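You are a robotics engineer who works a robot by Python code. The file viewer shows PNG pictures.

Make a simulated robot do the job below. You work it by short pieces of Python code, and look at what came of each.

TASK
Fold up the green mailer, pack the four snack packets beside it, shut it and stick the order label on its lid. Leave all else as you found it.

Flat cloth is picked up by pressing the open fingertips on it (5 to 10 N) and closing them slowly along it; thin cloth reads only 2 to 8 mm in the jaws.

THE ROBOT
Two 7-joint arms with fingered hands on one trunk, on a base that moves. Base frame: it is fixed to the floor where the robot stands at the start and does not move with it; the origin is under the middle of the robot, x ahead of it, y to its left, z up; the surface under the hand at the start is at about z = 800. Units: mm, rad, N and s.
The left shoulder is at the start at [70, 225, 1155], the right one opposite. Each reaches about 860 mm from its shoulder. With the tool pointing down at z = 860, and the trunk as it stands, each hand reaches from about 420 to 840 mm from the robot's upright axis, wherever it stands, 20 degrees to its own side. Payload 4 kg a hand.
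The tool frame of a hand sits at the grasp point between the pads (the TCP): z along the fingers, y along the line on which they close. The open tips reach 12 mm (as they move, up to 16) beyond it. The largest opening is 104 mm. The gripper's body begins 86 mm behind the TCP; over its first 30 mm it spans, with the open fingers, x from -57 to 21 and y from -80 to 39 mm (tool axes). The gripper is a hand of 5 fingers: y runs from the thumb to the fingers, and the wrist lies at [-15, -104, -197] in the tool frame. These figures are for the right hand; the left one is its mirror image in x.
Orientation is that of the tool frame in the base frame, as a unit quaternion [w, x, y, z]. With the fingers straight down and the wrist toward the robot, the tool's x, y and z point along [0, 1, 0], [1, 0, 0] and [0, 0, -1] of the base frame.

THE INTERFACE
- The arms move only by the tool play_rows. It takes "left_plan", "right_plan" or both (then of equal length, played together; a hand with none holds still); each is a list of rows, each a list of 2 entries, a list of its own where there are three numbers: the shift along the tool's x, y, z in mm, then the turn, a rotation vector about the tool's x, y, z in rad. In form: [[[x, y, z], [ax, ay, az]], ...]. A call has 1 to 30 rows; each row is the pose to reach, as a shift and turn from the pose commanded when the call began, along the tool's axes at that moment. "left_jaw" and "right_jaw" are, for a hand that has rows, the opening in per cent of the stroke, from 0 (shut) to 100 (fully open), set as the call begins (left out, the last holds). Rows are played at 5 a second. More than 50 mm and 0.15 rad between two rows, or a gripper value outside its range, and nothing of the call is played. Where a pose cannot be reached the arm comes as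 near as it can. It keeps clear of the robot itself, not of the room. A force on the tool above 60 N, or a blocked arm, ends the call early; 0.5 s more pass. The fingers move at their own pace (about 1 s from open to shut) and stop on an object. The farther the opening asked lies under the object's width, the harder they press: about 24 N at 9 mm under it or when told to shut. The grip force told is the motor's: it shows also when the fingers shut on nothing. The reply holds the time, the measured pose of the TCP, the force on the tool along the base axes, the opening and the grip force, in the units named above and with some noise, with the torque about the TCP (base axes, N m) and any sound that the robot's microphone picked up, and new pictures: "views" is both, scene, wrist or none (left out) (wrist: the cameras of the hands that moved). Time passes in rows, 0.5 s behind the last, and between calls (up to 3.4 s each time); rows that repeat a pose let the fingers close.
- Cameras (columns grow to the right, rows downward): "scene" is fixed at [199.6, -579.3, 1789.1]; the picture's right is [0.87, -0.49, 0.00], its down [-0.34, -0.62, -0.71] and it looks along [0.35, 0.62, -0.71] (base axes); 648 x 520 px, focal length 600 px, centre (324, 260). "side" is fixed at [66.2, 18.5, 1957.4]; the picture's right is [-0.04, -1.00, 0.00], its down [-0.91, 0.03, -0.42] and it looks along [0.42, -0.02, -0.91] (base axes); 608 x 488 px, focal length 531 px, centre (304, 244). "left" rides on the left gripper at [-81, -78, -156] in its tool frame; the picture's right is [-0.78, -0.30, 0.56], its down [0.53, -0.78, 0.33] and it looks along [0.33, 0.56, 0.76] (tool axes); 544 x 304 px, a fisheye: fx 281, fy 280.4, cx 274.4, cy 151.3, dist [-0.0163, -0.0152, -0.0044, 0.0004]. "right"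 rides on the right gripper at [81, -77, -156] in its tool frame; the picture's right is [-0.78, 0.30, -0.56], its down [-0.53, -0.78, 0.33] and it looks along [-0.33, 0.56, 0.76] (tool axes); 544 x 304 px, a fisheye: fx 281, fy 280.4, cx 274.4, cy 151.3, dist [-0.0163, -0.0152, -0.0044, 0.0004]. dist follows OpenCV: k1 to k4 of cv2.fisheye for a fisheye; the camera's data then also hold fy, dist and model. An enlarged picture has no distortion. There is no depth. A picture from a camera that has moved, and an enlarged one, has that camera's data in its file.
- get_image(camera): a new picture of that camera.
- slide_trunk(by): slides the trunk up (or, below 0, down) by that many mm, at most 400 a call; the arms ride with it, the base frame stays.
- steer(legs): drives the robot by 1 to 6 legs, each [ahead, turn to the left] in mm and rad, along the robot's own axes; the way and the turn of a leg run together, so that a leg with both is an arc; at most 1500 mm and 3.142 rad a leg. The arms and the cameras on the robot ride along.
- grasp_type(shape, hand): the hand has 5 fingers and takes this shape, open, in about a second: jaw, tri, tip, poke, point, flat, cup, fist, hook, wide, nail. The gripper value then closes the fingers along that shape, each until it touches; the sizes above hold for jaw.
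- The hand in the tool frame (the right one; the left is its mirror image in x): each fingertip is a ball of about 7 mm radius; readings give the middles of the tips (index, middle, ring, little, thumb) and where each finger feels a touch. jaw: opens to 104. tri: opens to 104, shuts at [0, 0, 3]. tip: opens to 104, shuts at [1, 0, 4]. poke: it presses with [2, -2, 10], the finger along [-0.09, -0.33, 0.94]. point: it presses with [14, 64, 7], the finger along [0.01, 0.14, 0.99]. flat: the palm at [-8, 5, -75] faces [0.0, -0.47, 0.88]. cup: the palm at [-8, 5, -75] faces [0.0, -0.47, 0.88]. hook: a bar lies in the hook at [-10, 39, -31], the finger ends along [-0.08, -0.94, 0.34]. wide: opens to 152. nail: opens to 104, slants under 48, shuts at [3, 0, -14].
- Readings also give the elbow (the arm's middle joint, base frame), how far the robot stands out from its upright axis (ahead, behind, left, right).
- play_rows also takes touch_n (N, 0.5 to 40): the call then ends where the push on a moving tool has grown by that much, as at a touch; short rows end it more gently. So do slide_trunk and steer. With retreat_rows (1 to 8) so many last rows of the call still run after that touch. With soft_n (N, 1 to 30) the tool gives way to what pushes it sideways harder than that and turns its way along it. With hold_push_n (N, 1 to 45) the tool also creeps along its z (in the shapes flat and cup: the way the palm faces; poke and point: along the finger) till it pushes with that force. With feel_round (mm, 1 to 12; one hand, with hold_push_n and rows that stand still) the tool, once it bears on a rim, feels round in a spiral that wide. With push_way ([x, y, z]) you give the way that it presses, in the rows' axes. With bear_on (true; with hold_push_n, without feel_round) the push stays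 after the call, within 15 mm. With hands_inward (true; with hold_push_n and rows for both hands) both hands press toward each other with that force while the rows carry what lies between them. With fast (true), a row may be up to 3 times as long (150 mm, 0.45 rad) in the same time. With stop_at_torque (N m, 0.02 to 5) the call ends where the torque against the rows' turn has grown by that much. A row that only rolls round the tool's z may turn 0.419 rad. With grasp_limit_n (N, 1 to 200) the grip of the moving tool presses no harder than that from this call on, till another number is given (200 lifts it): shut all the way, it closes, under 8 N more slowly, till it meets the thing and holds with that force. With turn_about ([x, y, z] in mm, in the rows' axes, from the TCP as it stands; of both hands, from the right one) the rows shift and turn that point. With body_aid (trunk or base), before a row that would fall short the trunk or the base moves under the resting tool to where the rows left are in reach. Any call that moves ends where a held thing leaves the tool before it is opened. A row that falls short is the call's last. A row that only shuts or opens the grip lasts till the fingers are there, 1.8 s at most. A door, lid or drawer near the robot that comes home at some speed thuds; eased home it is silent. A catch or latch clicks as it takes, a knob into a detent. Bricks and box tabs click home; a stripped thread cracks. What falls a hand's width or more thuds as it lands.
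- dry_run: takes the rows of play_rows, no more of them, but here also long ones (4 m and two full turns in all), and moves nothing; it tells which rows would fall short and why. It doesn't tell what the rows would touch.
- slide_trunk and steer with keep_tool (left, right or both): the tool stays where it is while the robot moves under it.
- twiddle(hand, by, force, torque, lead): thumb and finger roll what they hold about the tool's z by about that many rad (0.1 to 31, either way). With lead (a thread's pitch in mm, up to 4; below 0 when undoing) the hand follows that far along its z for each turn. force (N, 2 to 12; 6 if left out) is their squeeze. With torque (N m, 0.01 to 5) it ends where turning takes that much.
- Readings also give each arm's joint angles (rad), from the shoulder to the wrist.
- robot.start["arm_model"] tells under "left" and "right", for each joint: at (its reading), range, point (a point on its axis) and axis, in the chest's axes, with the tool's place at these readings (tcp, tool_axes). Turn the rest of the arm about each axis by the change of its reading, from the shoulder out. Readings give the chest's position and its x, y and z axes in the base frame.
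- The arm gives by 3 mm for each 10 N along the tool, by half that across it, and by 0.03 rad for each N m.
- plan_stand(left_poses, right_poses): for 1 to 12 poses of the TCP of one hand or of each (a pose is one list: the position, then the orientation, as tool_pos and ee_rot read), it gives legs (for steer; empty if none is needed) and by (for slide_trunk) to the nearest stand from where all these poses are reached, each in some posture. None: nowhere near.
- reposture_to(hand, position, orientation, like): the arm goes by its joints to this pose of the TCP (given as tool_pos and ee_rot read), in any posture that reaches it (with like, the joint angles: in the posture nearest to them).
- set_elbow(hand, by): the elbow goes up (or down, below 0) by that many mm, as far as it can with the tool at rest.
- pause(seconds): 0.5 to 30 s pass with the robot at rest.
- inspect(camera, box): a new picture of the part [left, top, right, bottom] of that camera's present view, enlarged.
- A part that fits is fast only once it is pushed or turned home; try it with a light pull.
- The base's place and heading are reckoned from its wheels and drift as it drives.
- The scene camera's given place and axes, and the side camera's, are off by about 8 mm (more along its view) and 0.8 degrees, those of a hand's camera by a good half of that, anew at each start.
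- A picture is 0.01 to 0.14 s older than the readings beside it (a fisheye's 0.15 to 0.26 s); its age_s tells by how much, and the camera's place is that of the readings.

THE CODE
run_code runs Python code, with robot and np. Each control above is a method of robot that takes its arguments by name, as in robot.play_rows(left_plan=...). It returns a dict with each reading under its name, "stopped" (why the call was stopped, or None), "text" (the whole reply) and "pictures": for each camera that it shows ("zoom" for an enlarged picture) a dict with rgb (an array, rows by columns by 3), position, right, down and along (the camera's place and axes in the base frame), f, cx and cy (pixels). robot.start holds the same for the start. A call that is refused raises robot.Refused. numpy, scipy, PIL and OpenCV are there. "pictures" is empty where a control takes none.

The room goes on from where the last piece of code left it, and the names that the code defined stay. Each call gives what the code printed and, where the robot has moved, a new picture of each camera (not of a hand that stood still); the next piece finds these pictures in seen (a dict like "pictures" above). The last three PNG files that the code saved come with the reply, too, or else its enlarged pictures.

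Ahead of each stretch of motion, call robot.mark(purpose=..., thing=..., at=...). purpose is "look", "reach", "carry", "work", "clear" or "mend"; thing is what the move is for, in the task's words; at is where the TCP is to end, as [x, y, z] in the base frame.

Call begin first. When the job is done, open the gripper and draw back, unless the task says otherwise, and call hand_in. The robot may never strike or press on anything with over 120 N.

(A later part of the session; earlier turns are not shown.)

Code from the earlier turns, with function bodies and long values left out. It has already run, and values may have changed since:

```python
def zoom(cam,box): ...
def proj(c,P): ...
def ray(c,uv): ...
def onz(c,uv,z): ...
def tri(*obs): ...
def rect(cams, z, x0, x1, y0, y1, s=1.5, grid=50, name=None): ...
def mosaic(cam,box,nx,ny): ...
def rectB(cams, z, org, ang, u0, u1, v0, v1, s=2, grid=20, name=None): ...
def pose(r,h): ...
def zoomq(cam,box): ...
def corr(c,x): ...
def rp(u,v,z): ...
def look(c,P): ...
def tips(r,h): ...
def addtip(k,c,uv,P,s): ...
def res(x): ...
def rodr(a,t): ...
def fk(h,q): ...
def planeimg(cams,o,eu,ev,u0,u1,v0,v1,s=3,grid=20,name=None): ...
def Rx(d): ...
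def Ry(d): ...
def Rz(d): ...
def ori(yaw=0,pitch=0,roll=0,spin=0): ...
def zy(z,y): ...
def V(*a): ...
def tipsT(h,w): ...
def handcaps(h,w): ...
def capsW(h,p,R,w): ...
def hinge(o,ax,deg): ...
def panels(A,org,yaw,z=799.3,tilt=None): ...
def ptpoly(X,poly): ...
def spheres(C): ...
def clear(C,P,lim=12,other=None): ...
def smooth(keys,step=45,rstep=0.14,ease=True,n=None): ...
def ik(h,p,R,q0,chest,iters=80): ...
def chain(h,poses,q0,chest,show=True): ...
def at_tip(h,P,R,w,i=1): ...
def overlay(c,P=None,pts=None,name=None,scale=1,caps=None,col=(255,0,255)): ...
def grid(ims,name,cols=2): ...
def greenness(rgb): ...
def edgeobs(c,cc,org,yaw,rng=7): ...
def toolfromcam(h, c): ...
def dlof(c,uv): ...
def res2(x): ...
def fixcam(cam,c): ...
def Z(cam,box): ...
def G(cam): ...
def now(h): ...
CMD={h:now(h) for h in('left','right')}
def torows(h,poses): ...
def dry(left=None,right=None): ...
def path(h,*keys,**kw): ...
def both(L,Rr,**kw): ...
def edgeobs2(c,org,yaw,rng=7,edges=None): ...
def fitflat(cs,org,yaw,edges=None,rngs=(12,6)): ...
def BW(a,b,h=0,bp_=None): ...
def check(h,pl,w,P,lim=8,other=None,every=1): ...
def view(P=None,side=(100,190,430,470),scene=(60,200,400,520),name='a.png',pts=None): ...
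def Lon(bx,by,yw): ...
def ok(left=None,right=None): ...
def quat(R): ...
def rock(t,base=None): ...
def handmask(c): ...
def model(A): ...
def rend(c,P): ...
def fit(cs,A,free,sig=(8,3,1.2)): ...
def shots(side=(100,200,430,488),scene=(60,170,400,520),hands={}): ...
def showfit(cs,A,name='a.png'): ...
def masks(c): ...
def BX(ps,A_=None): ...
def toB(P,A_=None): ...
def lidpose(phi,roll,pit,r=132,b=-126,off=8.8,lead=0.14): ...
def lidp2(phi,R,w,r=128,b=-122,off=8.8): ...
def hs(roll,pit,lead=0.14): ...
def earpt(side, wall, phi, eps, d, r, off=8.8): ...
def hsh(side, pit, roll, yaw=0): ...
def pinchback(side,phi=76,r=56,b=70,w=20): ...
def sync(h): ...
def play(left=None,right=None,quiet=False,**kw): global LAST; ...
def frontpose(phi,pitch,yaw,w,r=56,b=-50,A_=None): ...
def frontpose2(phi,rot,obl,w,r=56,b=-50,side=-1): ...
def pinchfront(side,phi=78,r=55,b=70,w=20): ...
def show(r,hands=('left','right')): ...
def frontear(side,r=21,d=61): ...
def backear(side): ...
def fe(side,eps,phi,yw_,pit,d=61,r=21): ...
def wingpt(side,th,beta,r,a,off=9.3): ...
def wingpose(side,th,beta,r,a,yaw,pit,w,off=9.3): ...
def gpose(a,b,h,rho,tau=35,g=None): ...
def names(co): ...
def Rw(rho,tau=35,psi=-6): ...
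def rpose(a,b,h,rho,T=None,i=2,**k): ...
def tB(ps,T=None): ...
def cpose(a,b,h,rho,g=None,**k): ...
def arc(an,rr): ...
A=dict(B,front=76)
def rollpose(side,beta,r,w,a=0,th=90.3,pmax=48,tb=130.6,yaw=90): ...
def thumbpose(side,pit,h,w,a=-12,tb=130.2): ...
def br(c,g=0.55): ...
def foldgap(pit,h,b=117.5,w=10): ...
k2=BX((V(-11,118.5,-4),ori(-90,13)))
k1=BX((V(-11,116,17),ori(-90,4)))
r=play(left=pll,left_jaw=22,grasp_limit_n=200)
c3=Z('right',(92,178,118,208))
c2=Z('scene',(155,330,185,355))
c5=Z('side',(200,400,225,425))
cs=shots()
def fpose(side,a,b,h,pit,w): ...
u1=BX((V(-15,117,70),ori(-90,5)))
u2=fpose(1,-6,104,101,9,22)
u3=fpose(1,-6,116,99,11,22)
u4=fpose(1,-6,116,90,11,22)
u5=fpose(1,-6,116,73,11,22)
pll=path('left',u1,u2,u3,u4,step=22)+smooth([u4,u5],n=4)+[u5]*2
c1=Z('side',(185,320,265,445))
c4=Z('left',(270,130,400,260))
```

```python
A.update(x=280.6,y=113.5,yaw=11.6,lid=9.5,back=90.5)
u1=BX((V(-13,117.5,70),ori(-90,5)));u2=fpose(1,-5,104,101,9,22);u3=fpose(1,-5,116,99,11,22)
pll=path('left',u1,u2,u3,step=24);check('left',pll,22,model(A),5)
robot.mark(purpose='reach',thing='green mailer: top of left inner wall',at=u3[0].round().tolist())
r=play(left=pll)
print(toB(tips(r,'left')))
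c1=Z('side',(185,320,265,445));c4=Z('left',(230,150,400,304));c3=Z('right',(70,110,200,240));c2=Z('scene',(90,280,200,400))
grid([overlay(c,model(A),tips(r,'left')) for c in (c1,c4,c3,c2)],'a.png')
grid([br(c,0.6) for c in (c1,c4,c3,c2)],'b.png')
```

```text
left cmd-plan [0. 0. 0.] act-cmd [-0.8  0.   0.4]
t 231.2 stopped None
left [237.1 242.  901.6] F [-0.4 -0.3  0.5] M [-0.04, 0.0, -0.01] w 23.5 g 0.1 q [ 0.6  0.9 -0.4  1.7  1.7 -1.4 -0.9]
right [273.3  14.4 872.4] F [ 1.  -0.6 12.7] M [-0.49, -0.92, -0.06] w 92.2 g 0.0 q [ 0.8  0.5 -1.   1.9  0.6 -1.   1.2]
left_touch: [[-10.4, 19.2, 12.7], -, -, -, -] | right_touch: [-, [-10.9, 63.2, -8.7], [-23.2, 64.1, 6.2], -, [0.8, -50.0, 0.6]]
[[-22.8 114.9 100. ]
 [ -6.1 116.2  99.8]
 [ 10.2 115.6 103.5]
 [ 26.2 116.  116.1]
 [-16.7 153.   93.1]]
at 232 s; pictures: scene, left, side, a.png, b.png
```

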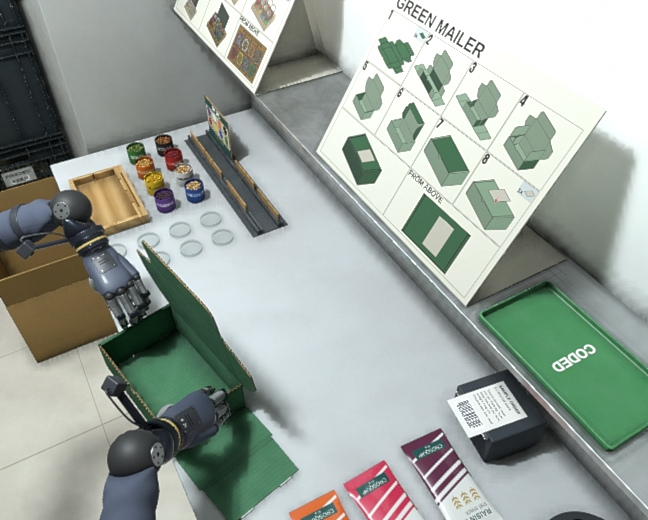

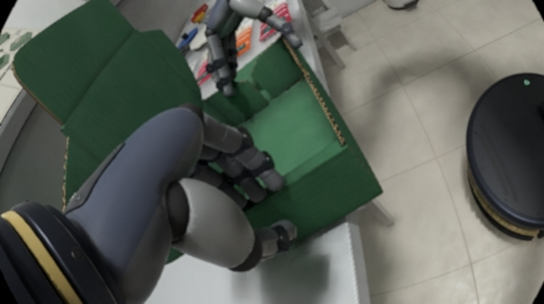

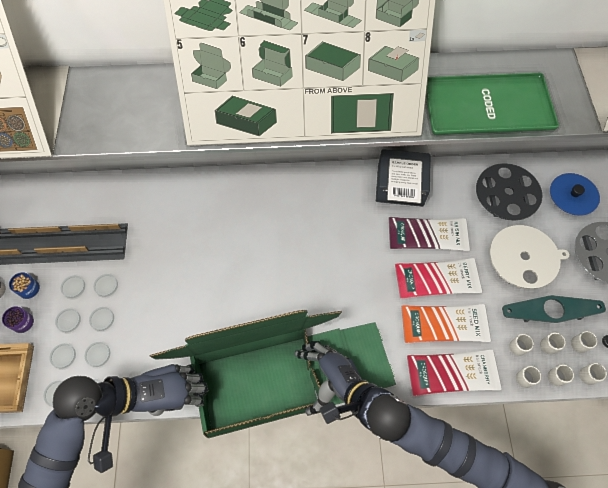

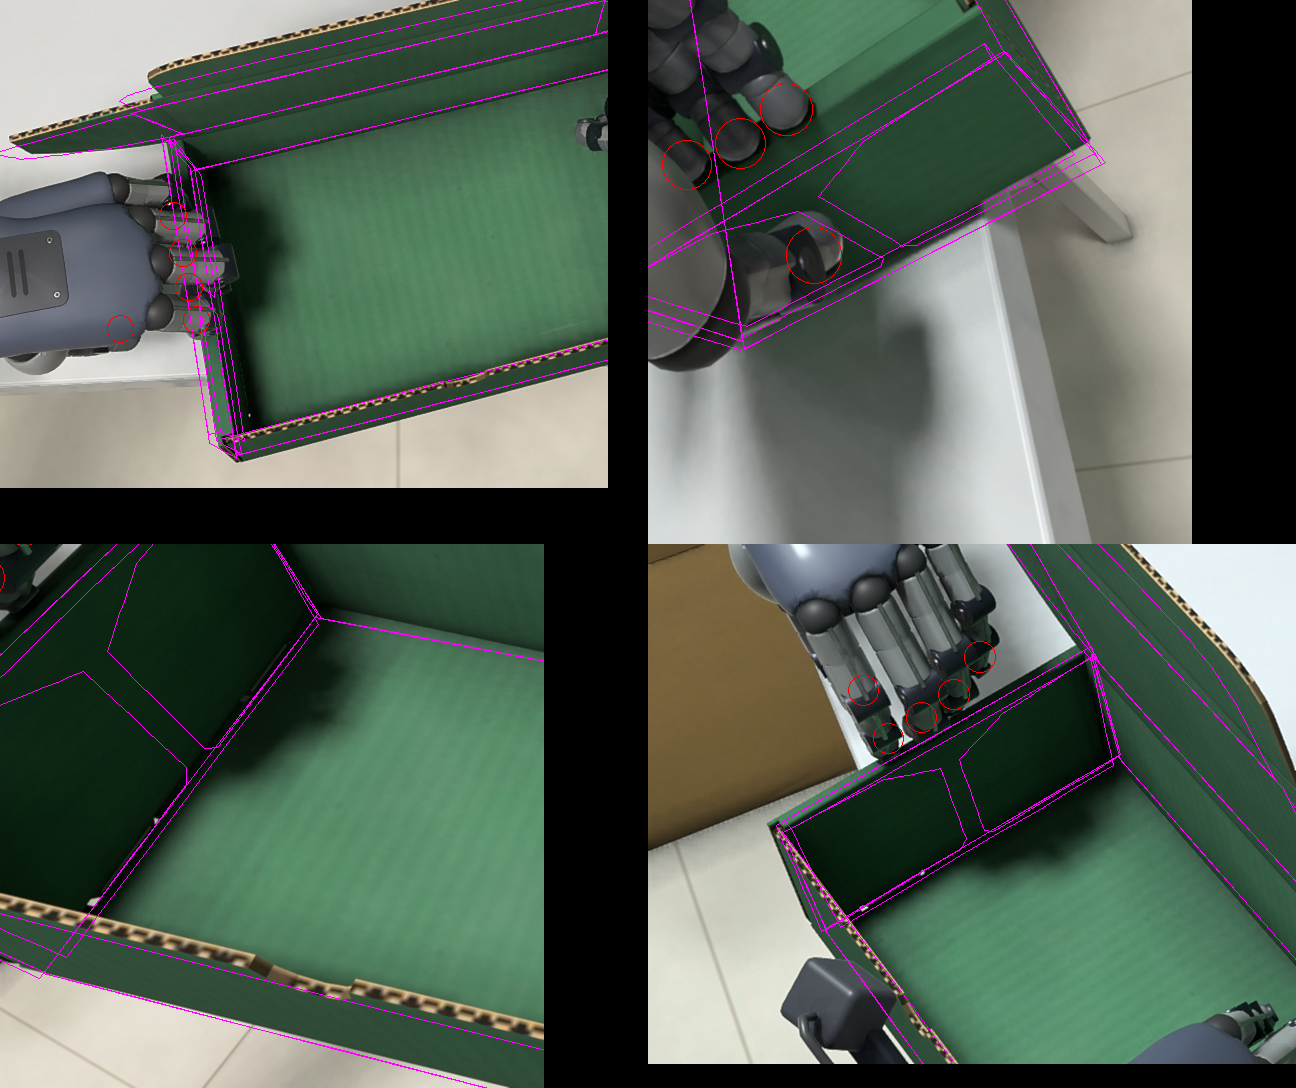

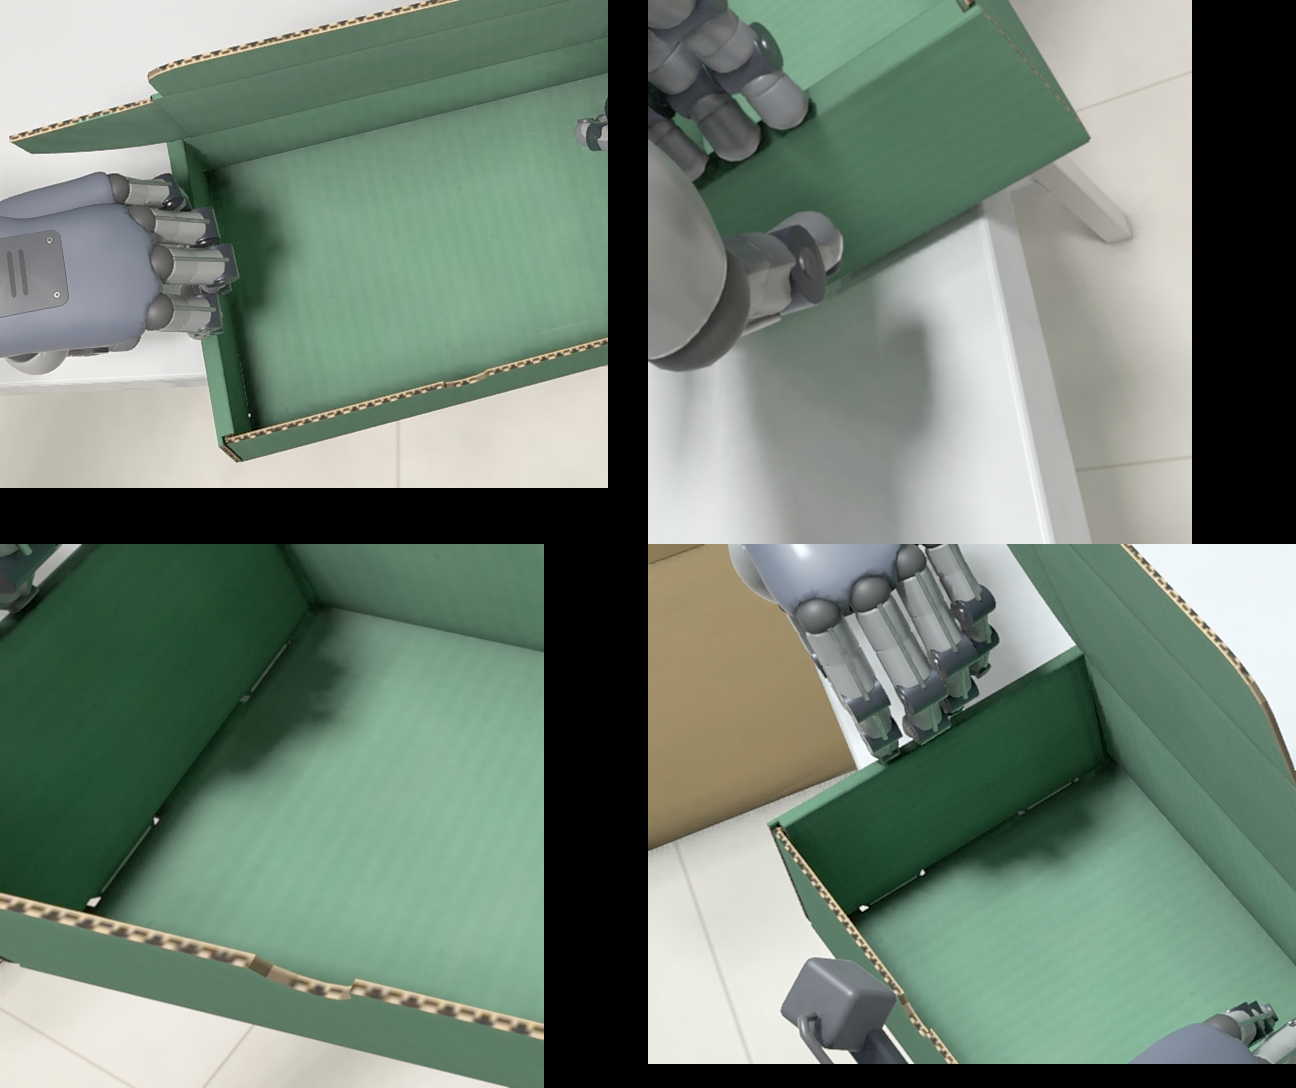

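```python
P=model(A);pt=P['outL'][1]
cz=[]
for cam,half in(('side',12),('scene',12),('left',22),('right',22)):
    c=Z(cam,(0,0,608,488) if cam=='side' else (0,0,648,520) if cam=='scene' else (0,0,544,304)) if 0 else G(cam)
    u,v=proj(c,pt);print(cam,u,v)
    cz.append(Z(cam,(int(u-half),int(v-half),int(u+half),int(v+half))))
grid([br(c,0.6) for c in cz],'a.png');print([c['rgb'].shape for c in cz])
```

```text
side 200.84355527213688 433.52064392972443
scene 99.79573180682263 344.9092224315547
left 356.4465068009441 161.39141435535214
right 30.48960119551839 183.89953612237954
[(488, 608, 3), (520, 648, 3), (544, 544, 3), (544, 544, 3)]
at 234 s; pictures: a.png
```

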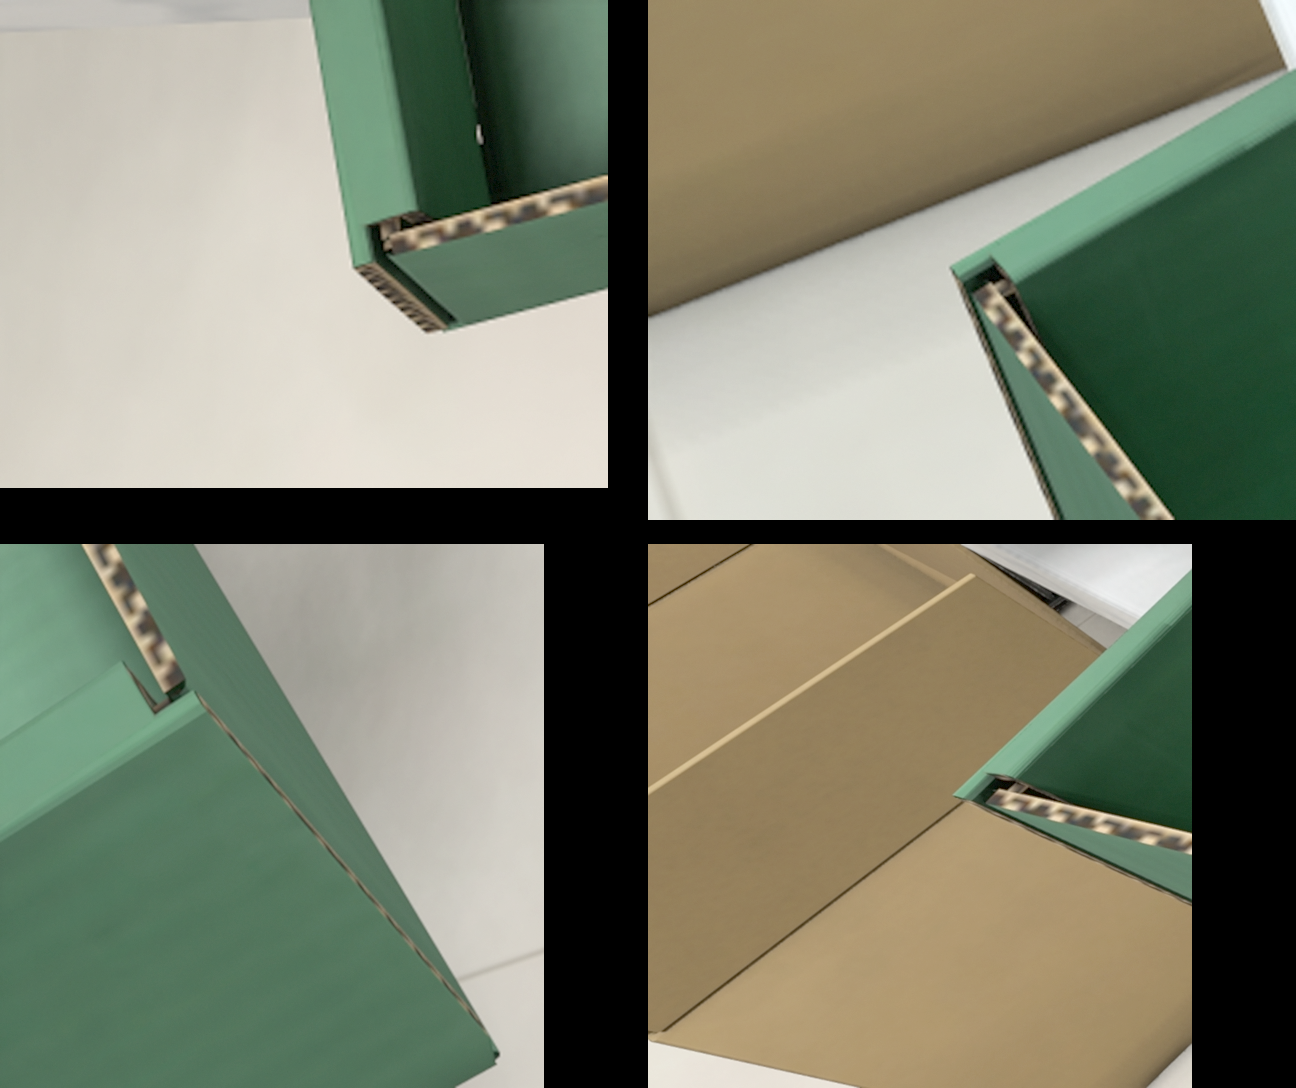

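```python
F={'outer top':[(354,267),(302,268),(200,156),(307,253)],'inner top':[(415,212),(364,280),(122,117),(364,233)],'front wall':[(388,254),(329,290),(183,139),(347,259)]}
for n,uv in F.items():
    Pq,e=tri(*zip(cz,uv));print(n,toB(Pq),e)
    Pq,e=tri(*list(zip(cz,uv))[2:]);print('   hands only',toB(Pq),e)
Pq,e=tri((cz[0],(428,332)),(cz[2],(497,514)));print('bottom',toB(Pq),e)
```

```text
outer top [-80.6 114.3  89.3] [1.9 2.  2.  2.7]
   hands only [-79.  111.8  88.3] [0.2 0.2]
inner top [-76.3 106.3  91.1] [1.8 2.  1.9 2.6]
   hands only [-74.6 104.1  90.2] [0.2 0.2]
front wall [-79.7 110.3  87.7] [2.1 2.1 2.  3. ]
   hands only [-78.2 107.5  86.6] [0.2 0.2]
bottom [-80.2 119.3  14. ] [1.6 1.6]
at 234 s; pictures: none, as the robot has not moved
```

```python
v1=fpose(1,-5,108.5,101,11,22);v2=fpose(1,-5,111.3,90,11,22);v3=fpose(1,-5,111,75,11,22)
pll=path('left',v1,n=2)+smooth([v1,v2,v3],n=7)+[v3]*2
robot.mark(purpose='work',thing='green mailer: left tabs into slots',at=v2[0].round().tolist())
r=play(left=pll)
print(toB(tips(r,'left')),[k for k in r if k not in LASTKEYS] if 'LASTKEYS' in globals() else '')
c3=Z('right',(70,110,200,240));c4=Z('scene',(114,335,170,380));c2=Z('left',(230,150,400,304));c1=Z('side',(185,320,265,445))
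grid([br(c,0.6) for c in (c3,c4,c2,c1)],'a.png')
```

```text
left cmd-plan [0. 0. 0.] act-cmd [ 1.2 -1.8  0.7]
t 237.1 stopped None
left [240.1 235.3 877.9] F [ 0.3 -5.3  2.9] M [-0.04, -0.06, -0.05] w 22.3 g 0.1 q [ 0.5  0.9 -0.4  1.7  1.7 -1.3 -1. ]
right [271.6  15.9 870.8] F [ 1.2 -0.4 11.6] M [-0.45, -0.87, -0.02] w 91.6 g 0.0 q [ 0.8  0.5 -1.   1.9  0.6 -1.   1.2]
left_mean force: [0.9, -4.42, 2.66] | left_touch: [[-5.3, 13.7, 3.8], [11.4, 14.6, 2.9], [26.4, 14.0, 0.5], -, -] | right_mean force: [1.12, 0.64, 11.63] | right_touch: [-, [-10.5, 64.4, -8.0], [-23.6, 64.3, 6.3], -, [2.3, -49.6, 0.9]]
[[-21.2 107.4  75. ]
 [ -3.9 107.   76. ]
 [ 11.1 107.5  79.2]
 [ 27.8 108.8  92.4]
 [-15.1 145.8  69.4]]
at 238 s; pictures: scene, left, side, a.png
```

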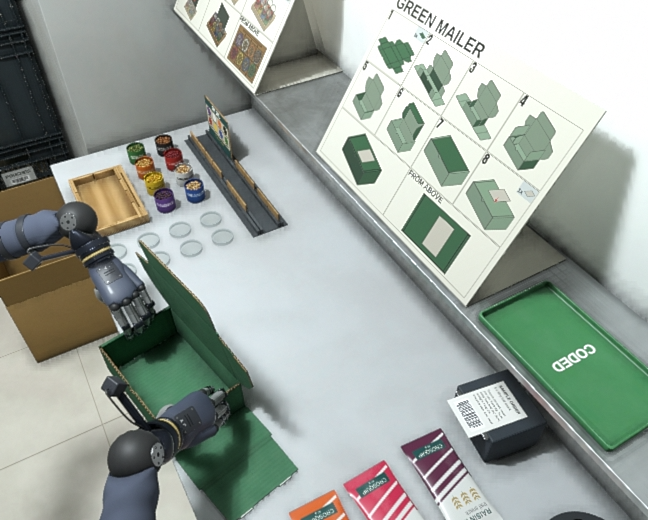

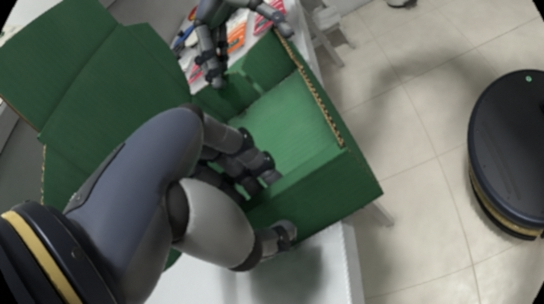

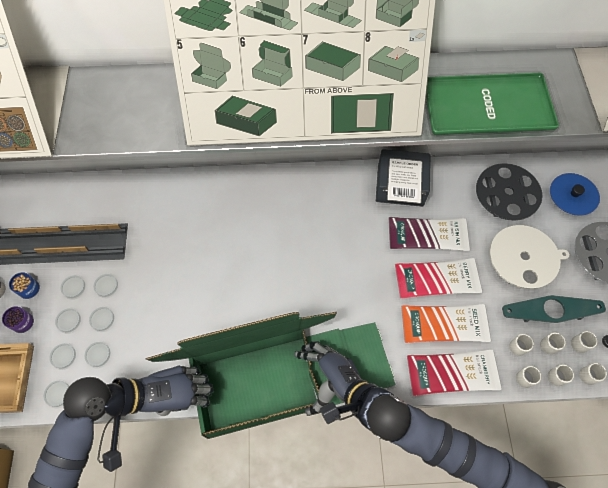

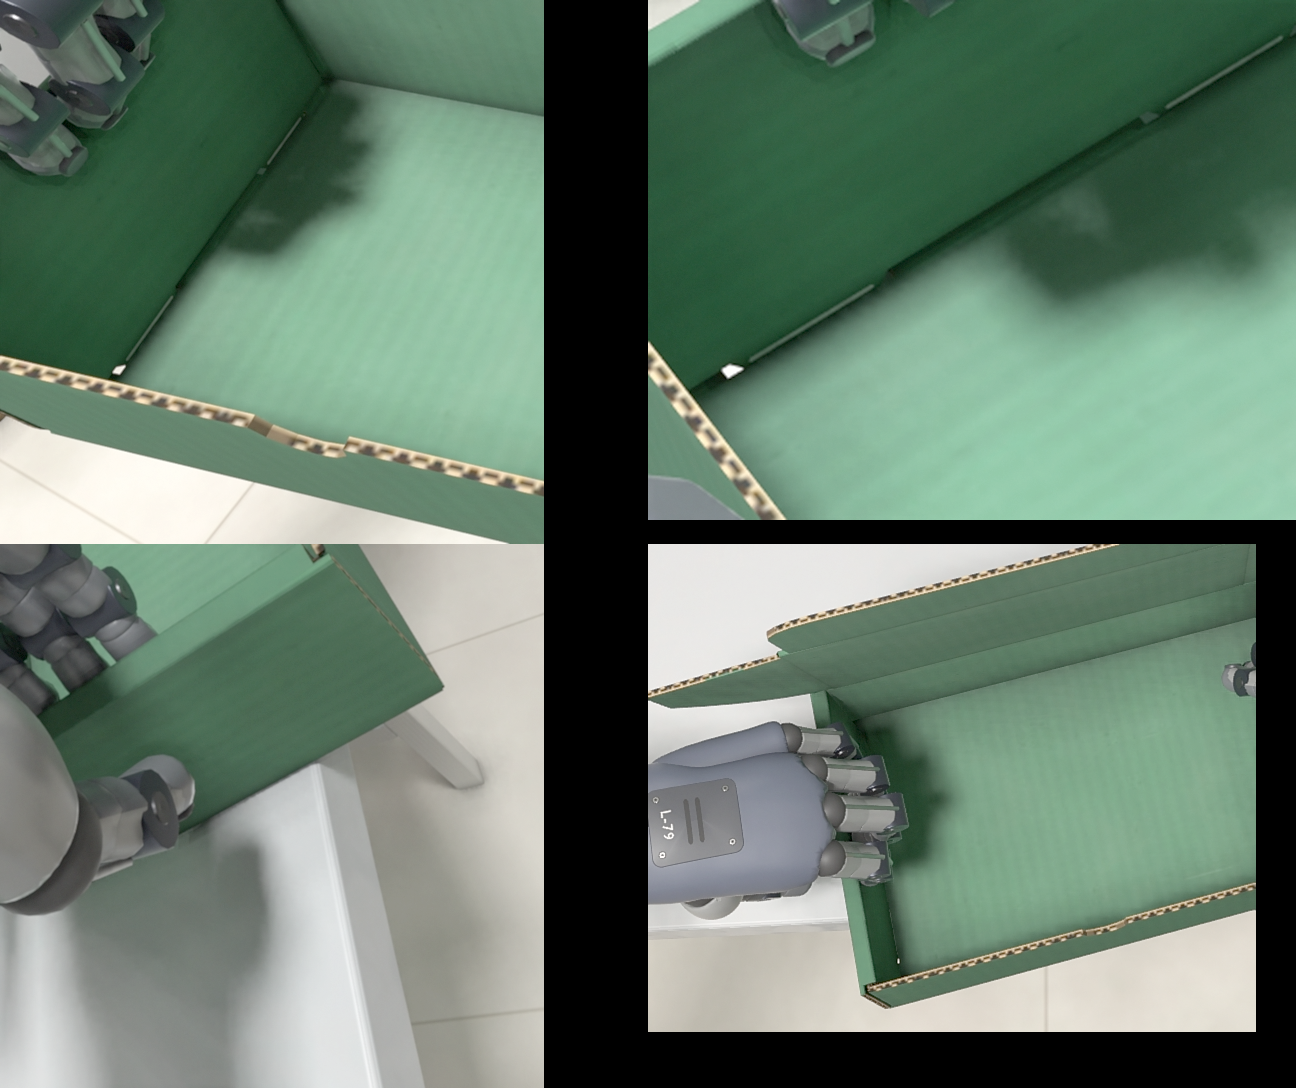

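```python
p_,R_=CMD['right'];g=V(-17,64,-1);gw=p_+R_@g
Rn=Rz(A['yaw'])@Rx(-9)@Rz(-A['yaw'])@R_
print('tool z before/after',R_[:,2]@Rz(A['yaw']),Rn[:,2]@Rz(A['yaw']))
kr=(gw+V(0,0,3)-Rn@g,Rn)
thumb=lambda ps:toB(ps[0]+ps[1]@V(1,-55.5,1.4))
print(thumb(CMD['right']),thumb(kr))
w1=fpose(1,-5,104.5,86,11,22);w2=fpose(1,-5,106,99,11,22);w3=fpose(1,-5,116,98,11,22)
pll=path('left',w1,w2,w3,n=6);plr=path('right',kr,n=4)
assert Rn[2,2]<R_[2,2]
robot.mark(purpose='mend',thing='green mailer: top of left inner wall',at=w3[0].round().tolist())
r=play(pll,plr)
print(toB(tips(r,'left')),toB(tips(r,'right')))
pt=model(A)['outL'][1];cz=[]
for cam,half in(('side',12),('scene',12),('left',22),('right',22)):
    u,v=proj(G(cam),pt);cz.append(Z(cam,(int(u-half),int(v-half),int(u+half),int(v+half))))
grid([br(c,0.6) for c in cz],'a.png')
```

```text
tool z before/after [ 0.   0.6 -0.8] [ 0.   0.4 -0.9]
[-84.7 -86.6  63.4] [-84.7 -85.3  62.1]
left cmd-plan [0. 0. 0.] act-cmd [ 1.1 -2.4  0. ]
right cmd-plan [0. 0. 0.] act-cmd [-0.2  0.2  4.5]
t 239.3 stopped None
left [239.  239.6 900.2] F [ 2.5 -4.3 -1.3] M [0.01, -0.01, -0.02] w 23.3 g 0.0 q [ 0.6  0.9 -0.4  1.7  1.7 -1.4 -0.9]
right [269.9  17.8 869.1] F [-1.   0.9  9.5] M [-0.35, -0.76, 0.04] w 91.6 g 0.0 q [ 0.8  0.5 -1.1  1.9  0.6 -1.2  1.2]
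left_touch: [[-5.5, 14.2, 2.7], [11.8, 14.0, 3.4], [28.0, 15.4, 1.4], -, -] | right_touch: [-, [-12.2, 64.3, -8.0], [-21.0, 62.4, 6.3], -, [1.0, -48.7, 1.1]]
[[-21.9 111.4  98.2]
 [ -4.1 111.5  98.3]
 [ 12.6 111.8 102.6]
 [ 27.6 113.2 114.7]
 [-15.3 150.2  91.7]] [[  27.9  -89.9   69. ]
 [  28.7 -101.8   62.5]
 [  26.2 -118.8   57.2]
 [  21.8 -143.    67.3]
 [ -84.7  -84.8   65. ]]
Traceback (most recent call last):
  File "code123", line 15, in <module>
    u,v=proj(G(cam),pt);cz.append(Z(cam,(int(u-half),int(v-half),int(u+half),int(v+half))))
                                  ~^^^^^^^^^^^^^^^^^^^^^^^^^^^^^^^^^^^^^^^^^^^^^^^^^^^^^^^
  File "code21", line 10, in Z
    def Z(cam,box): return fixcam(cam,zoomq(cam,box))
                                      ~~~~~^^^^^^^^^
  File "code9", line 3, in zoomq
    return robot.inspect(camera=cam,box=[int(b) for b in box])['pictures']['zoom']
           ~~~~~~~~~~~~~^^^^^^^^^^^^^^^^^^^^^^^^^^^^^^^^^^^^^^
Refused: -8 is not a number from 0 to 544
at 240 s; pictures: scene, right, left, side, 813_zoom.png, 815_zoom.png, 817_zoom.png
```

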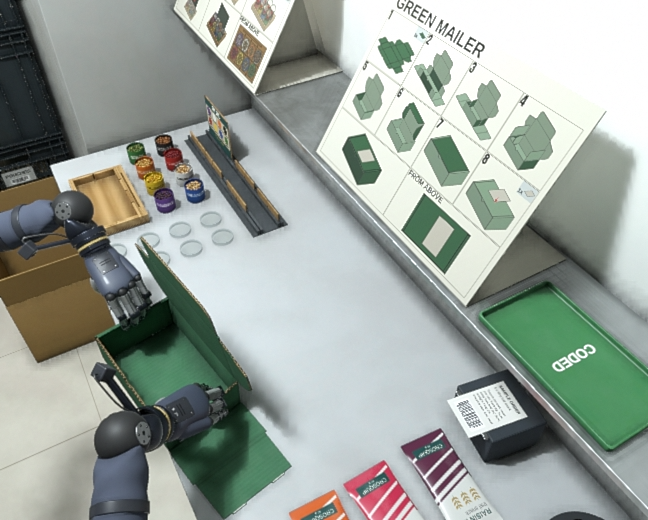

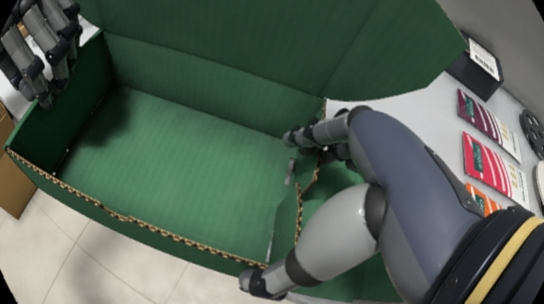

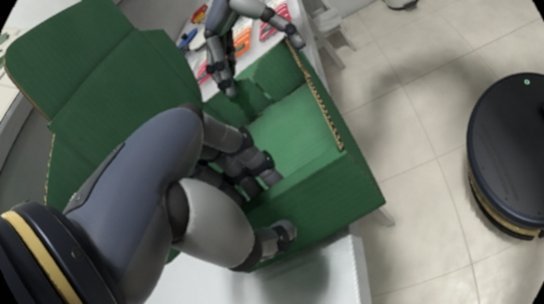

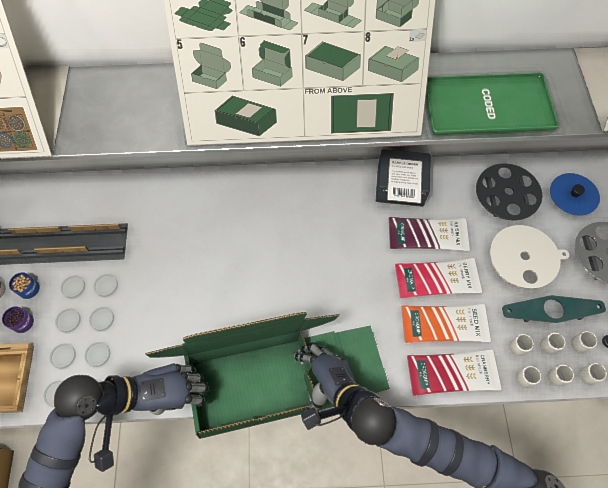

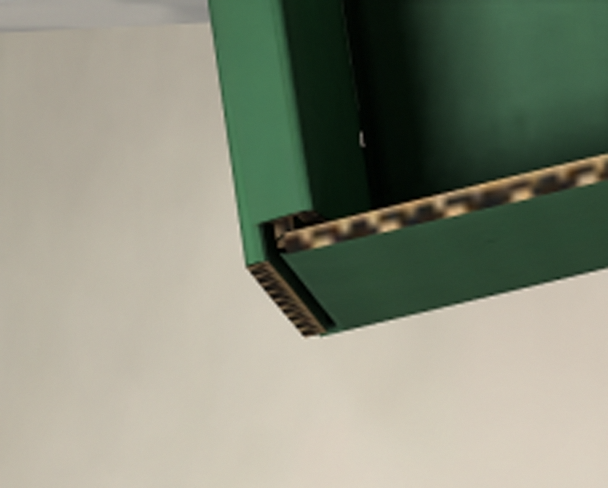

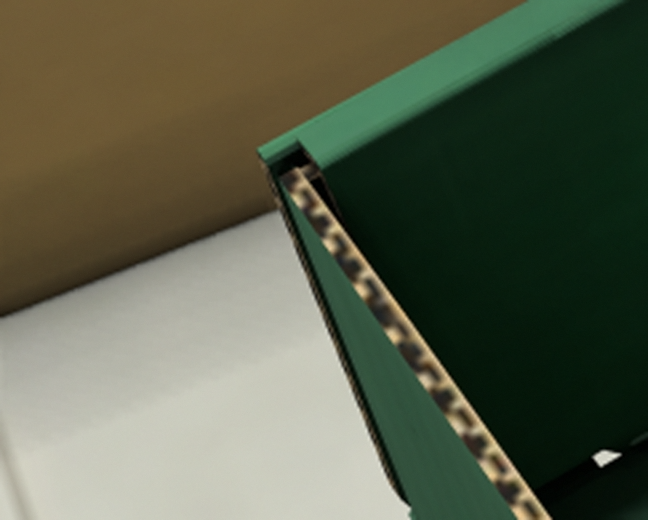

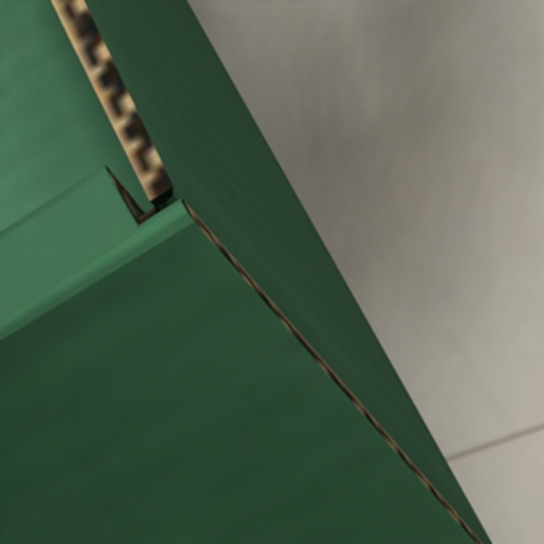

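```python
x1=BX((V(-13,126,72),ori(-90,9)));x2=BX((V(-13,122,42),ori(-90,6)))
pll=path('left',x1,x2,n=5)
robot.mark(purpose='mend',thing='green mailer: left double wall',at=x2[0].round().tolist())
r=play(left=pll)
r=play(left=[x2],left_jaw=0)
print(toB(tips(r,'left')),toB(tips(r,'right')))
cs=shots();B=fit(cs,dict(A),['x','y','yaw','lid','back'])
c3=Z('right',(20,90,200,240));c4=Z('scene',(90,280,200,400));c1=Z('side',(170,300,380,460))
grid([overlay(c,model(B)) for c in (c3,c4,c1)],'a.png')
```

```text
left cmd-plan [0. 0. 0.] act-cmd [-0.7  1.3 -0.1]
t 241.7 stopped None
left [242.6 231.7 843.6] F [-0.5 -0.3 -0.8] M [0.02, -0.02, -0.04] w 23.3 g 0.1 q [ 0.6  0.9 -0.5  1.7  1.6 -1.3 -1. ]
right [269.5  17.4 869.6] F [-1.1 -0.6 11.1] M [-0.41, -0.76, 0.01] w 97.4 g 0.1 q [ 0.8  0.5 -1.1  1.9  0.6 -1.2  1.2]
left_touch: [-, -, -, [47.6, 16.6, -67.6], -] | right_touch: [-, [-16.2, 65.1, -8.2], [-24.8, 62.1, 5.3], -, -]
left cmd-plan [0. 0. 0.] act-cmd [ 0.8  0.5 -1.6]
t 243.2 stopped None
left [244.1 230.9 842.1] F [0.6 0.7 0.4] M [0.02, 0.0, -0.06] w 5.2 g 24.5 q [ 0.6  0.9 -0.5  1.7  1.6 -1.3 -1. ]
right [269.5  17.4 869.2] F [-1.9 -0.9 10.5] M [-0.39, -0.71, -0.07] w 97.3 g 0.1 q [ 0.8  0.5 -1.1  1.9  0.6 -1.2  1.2]
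left_mean force: [-0.27, 0.18, 0.52] | left_touch: [[-8.4, -1.2, 2.7], [10.2, -0.4, 4.8], [27.3, -0.4, 0.3], -, [-0.6, -11.0, 3.7]] | right_mean force: [-1.83, -0.83, 10.1] | right_touch: [-, [-14.5, 65.3, -9.4], [-23.4, 62.3, 5.2], -, -]
[[-21.  118.8  36.5]
 [ -1.2 118.1  38.1]
 [ 16.  117.6  40.2]
 [ 30.5 102.4  54.4]
 [-12.2 136.4  36.3]] [[  27.4  -90.4   68.9]
 [  27.9 -106.1   60.5]
 [  26.9 -121.6   57. ]
 [  21.1 -143.5   67.5]
 [ -90.8  -86.    65.2]]
{'x': 281.3, 'y': 127.5, 'yaw': 9.4, 'lid': 11.2, 'back': 89.1} cost 406
at 246 s; pictures: scene, right, left, side, a.png
```

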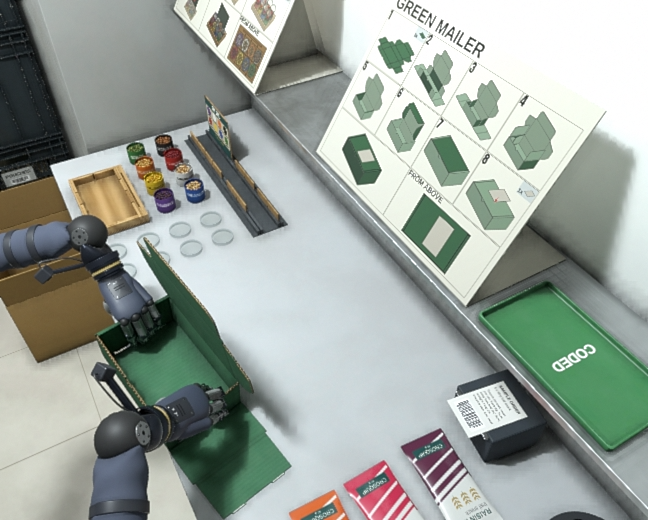

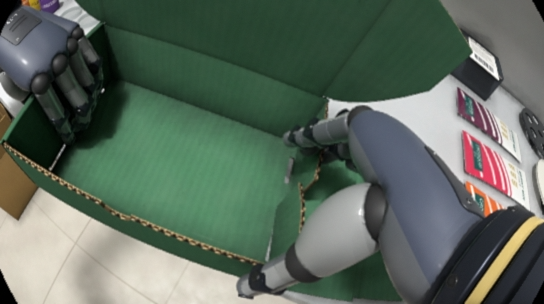

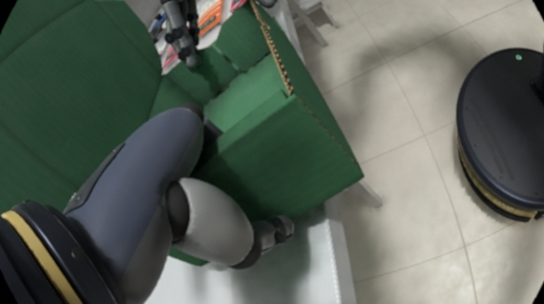

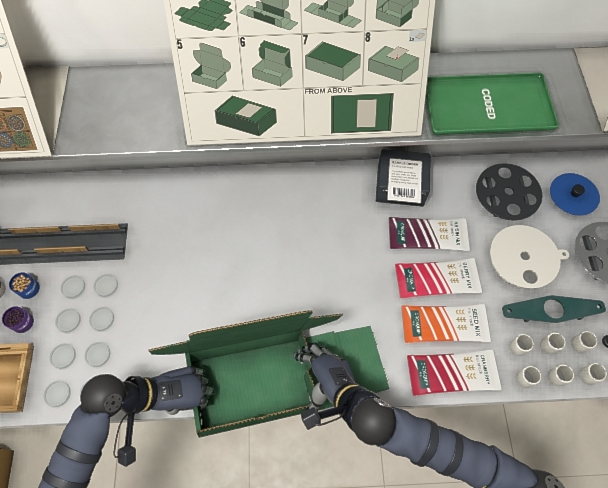

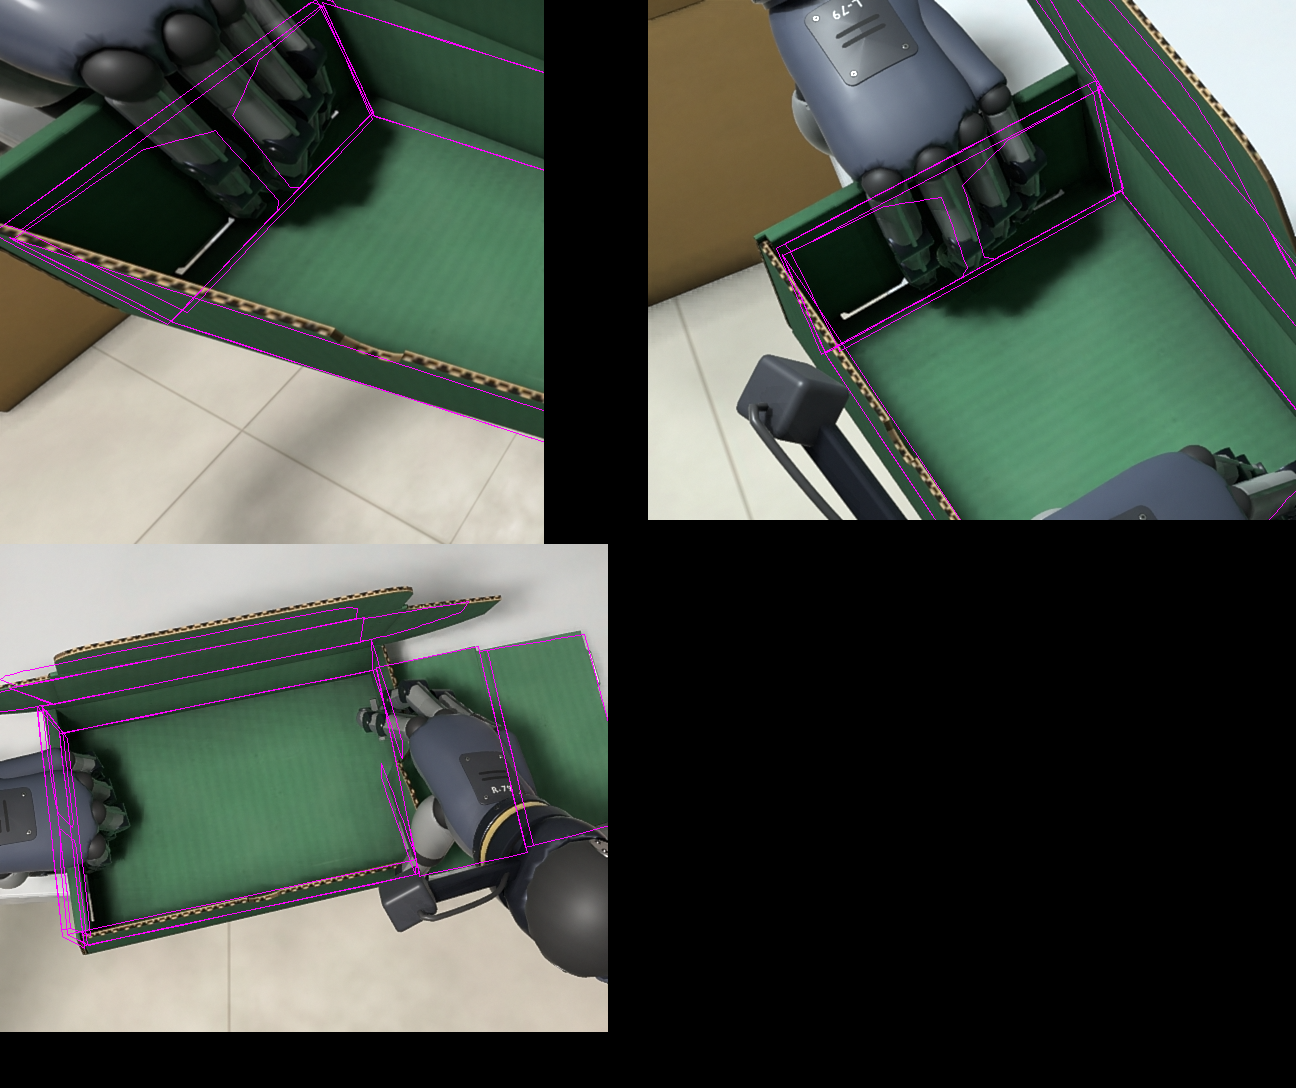

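```python
pL,RL=CMD['left'];y1=(pL+Rz(A['yaw'])@V(0,3,-21),Rz(A['yaw'])@ori(-90,2))
p_,R_=CMD['right'];g=V(-19,62,0);gw=p_+R_@g
def untilt(d,dv):
    Rn=Rz(A['yaw'])@Rx(-d)@Rz(-A['yaw'])@R_;return (gw+Rz(A['yaw'])@V(*dv)-Rn@g,Rn)
r1=untilt(6,(0,5,8));r2=untilt(13,(0,7,26));r3=untilt(14,(-4,2,58))
pll=path('left',y1,n=4);plr=path('right',r1,r2,r3,n=9)
assert ok(pll,plr)
robot.mark(purpose='clear',thing='green mailer: right ears',at=r3[0].round().tolist())
r=play(pll,plr,right_jaw=100)
cs=shots();B=fit(cs,dict(A,y=126,yaw=10),['x','y','yaw','lid','back'])
print(toB(tips(r,'left'),B))
c3=Z('right',(0,0,544,304));c4=Z('scene',(80,270,310,480));c1=Z('side',(170,300,380,460));c2=Z('left',(230,130,400,304))
grid([overlay(c,model(B)) for c in (c3,c4,c1,c2)],'a.png')
```

```text
9 rows: in reach
left cmd-plan [0. 0. 0.] act-cmd [-0.1  1.4 -0.4]
right cmd-plan [0. 0. 0.] act-cmd [-0.1 -0.  -0.8]
t 250.8 stopped None
left [242.6 234.7 822.3] F [-0.3 -0.8  0.3] M [-0.18, -0.08, -0.12] w 1.1 g 23.9 q [ 0.6  0.9 -0.6  1.7  1.5 -1.3 -1. ]
right [265.4  20.1 916.1] F [ 0.3  0.6 -2.4] M [0.01, 0.07, 0.16] w 97.2 g 0.2 q [ 1.   0.4 -1.1  1.9  0.6 -1.5  1.2]
left_touch: [[-5.0, 0.1, 5.6], [11.5, -1.1, 5.2], [28.4, -2.1, -0.3], -, [0.9, -10.8, 1.6]] | right_touch: [-, [-17.3, 63.0, -2.5], [-23.4, 61.1, 0.2], -, -]
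{'x': 281.6, 'y': 137.0, 'yaw': 11.4, 'lid': 7.3, 'back': 94.6} cost 470
[[-25.  101.1  18.2]
 [ -8.7 100.1  17.6]
 [  9.1 100.3  20.1]
 [ 23.6  95.4  33.7]
 [-18.1 119.3  16.6]]
at 253 s; pictures: scene, right, left, side, a.png
```

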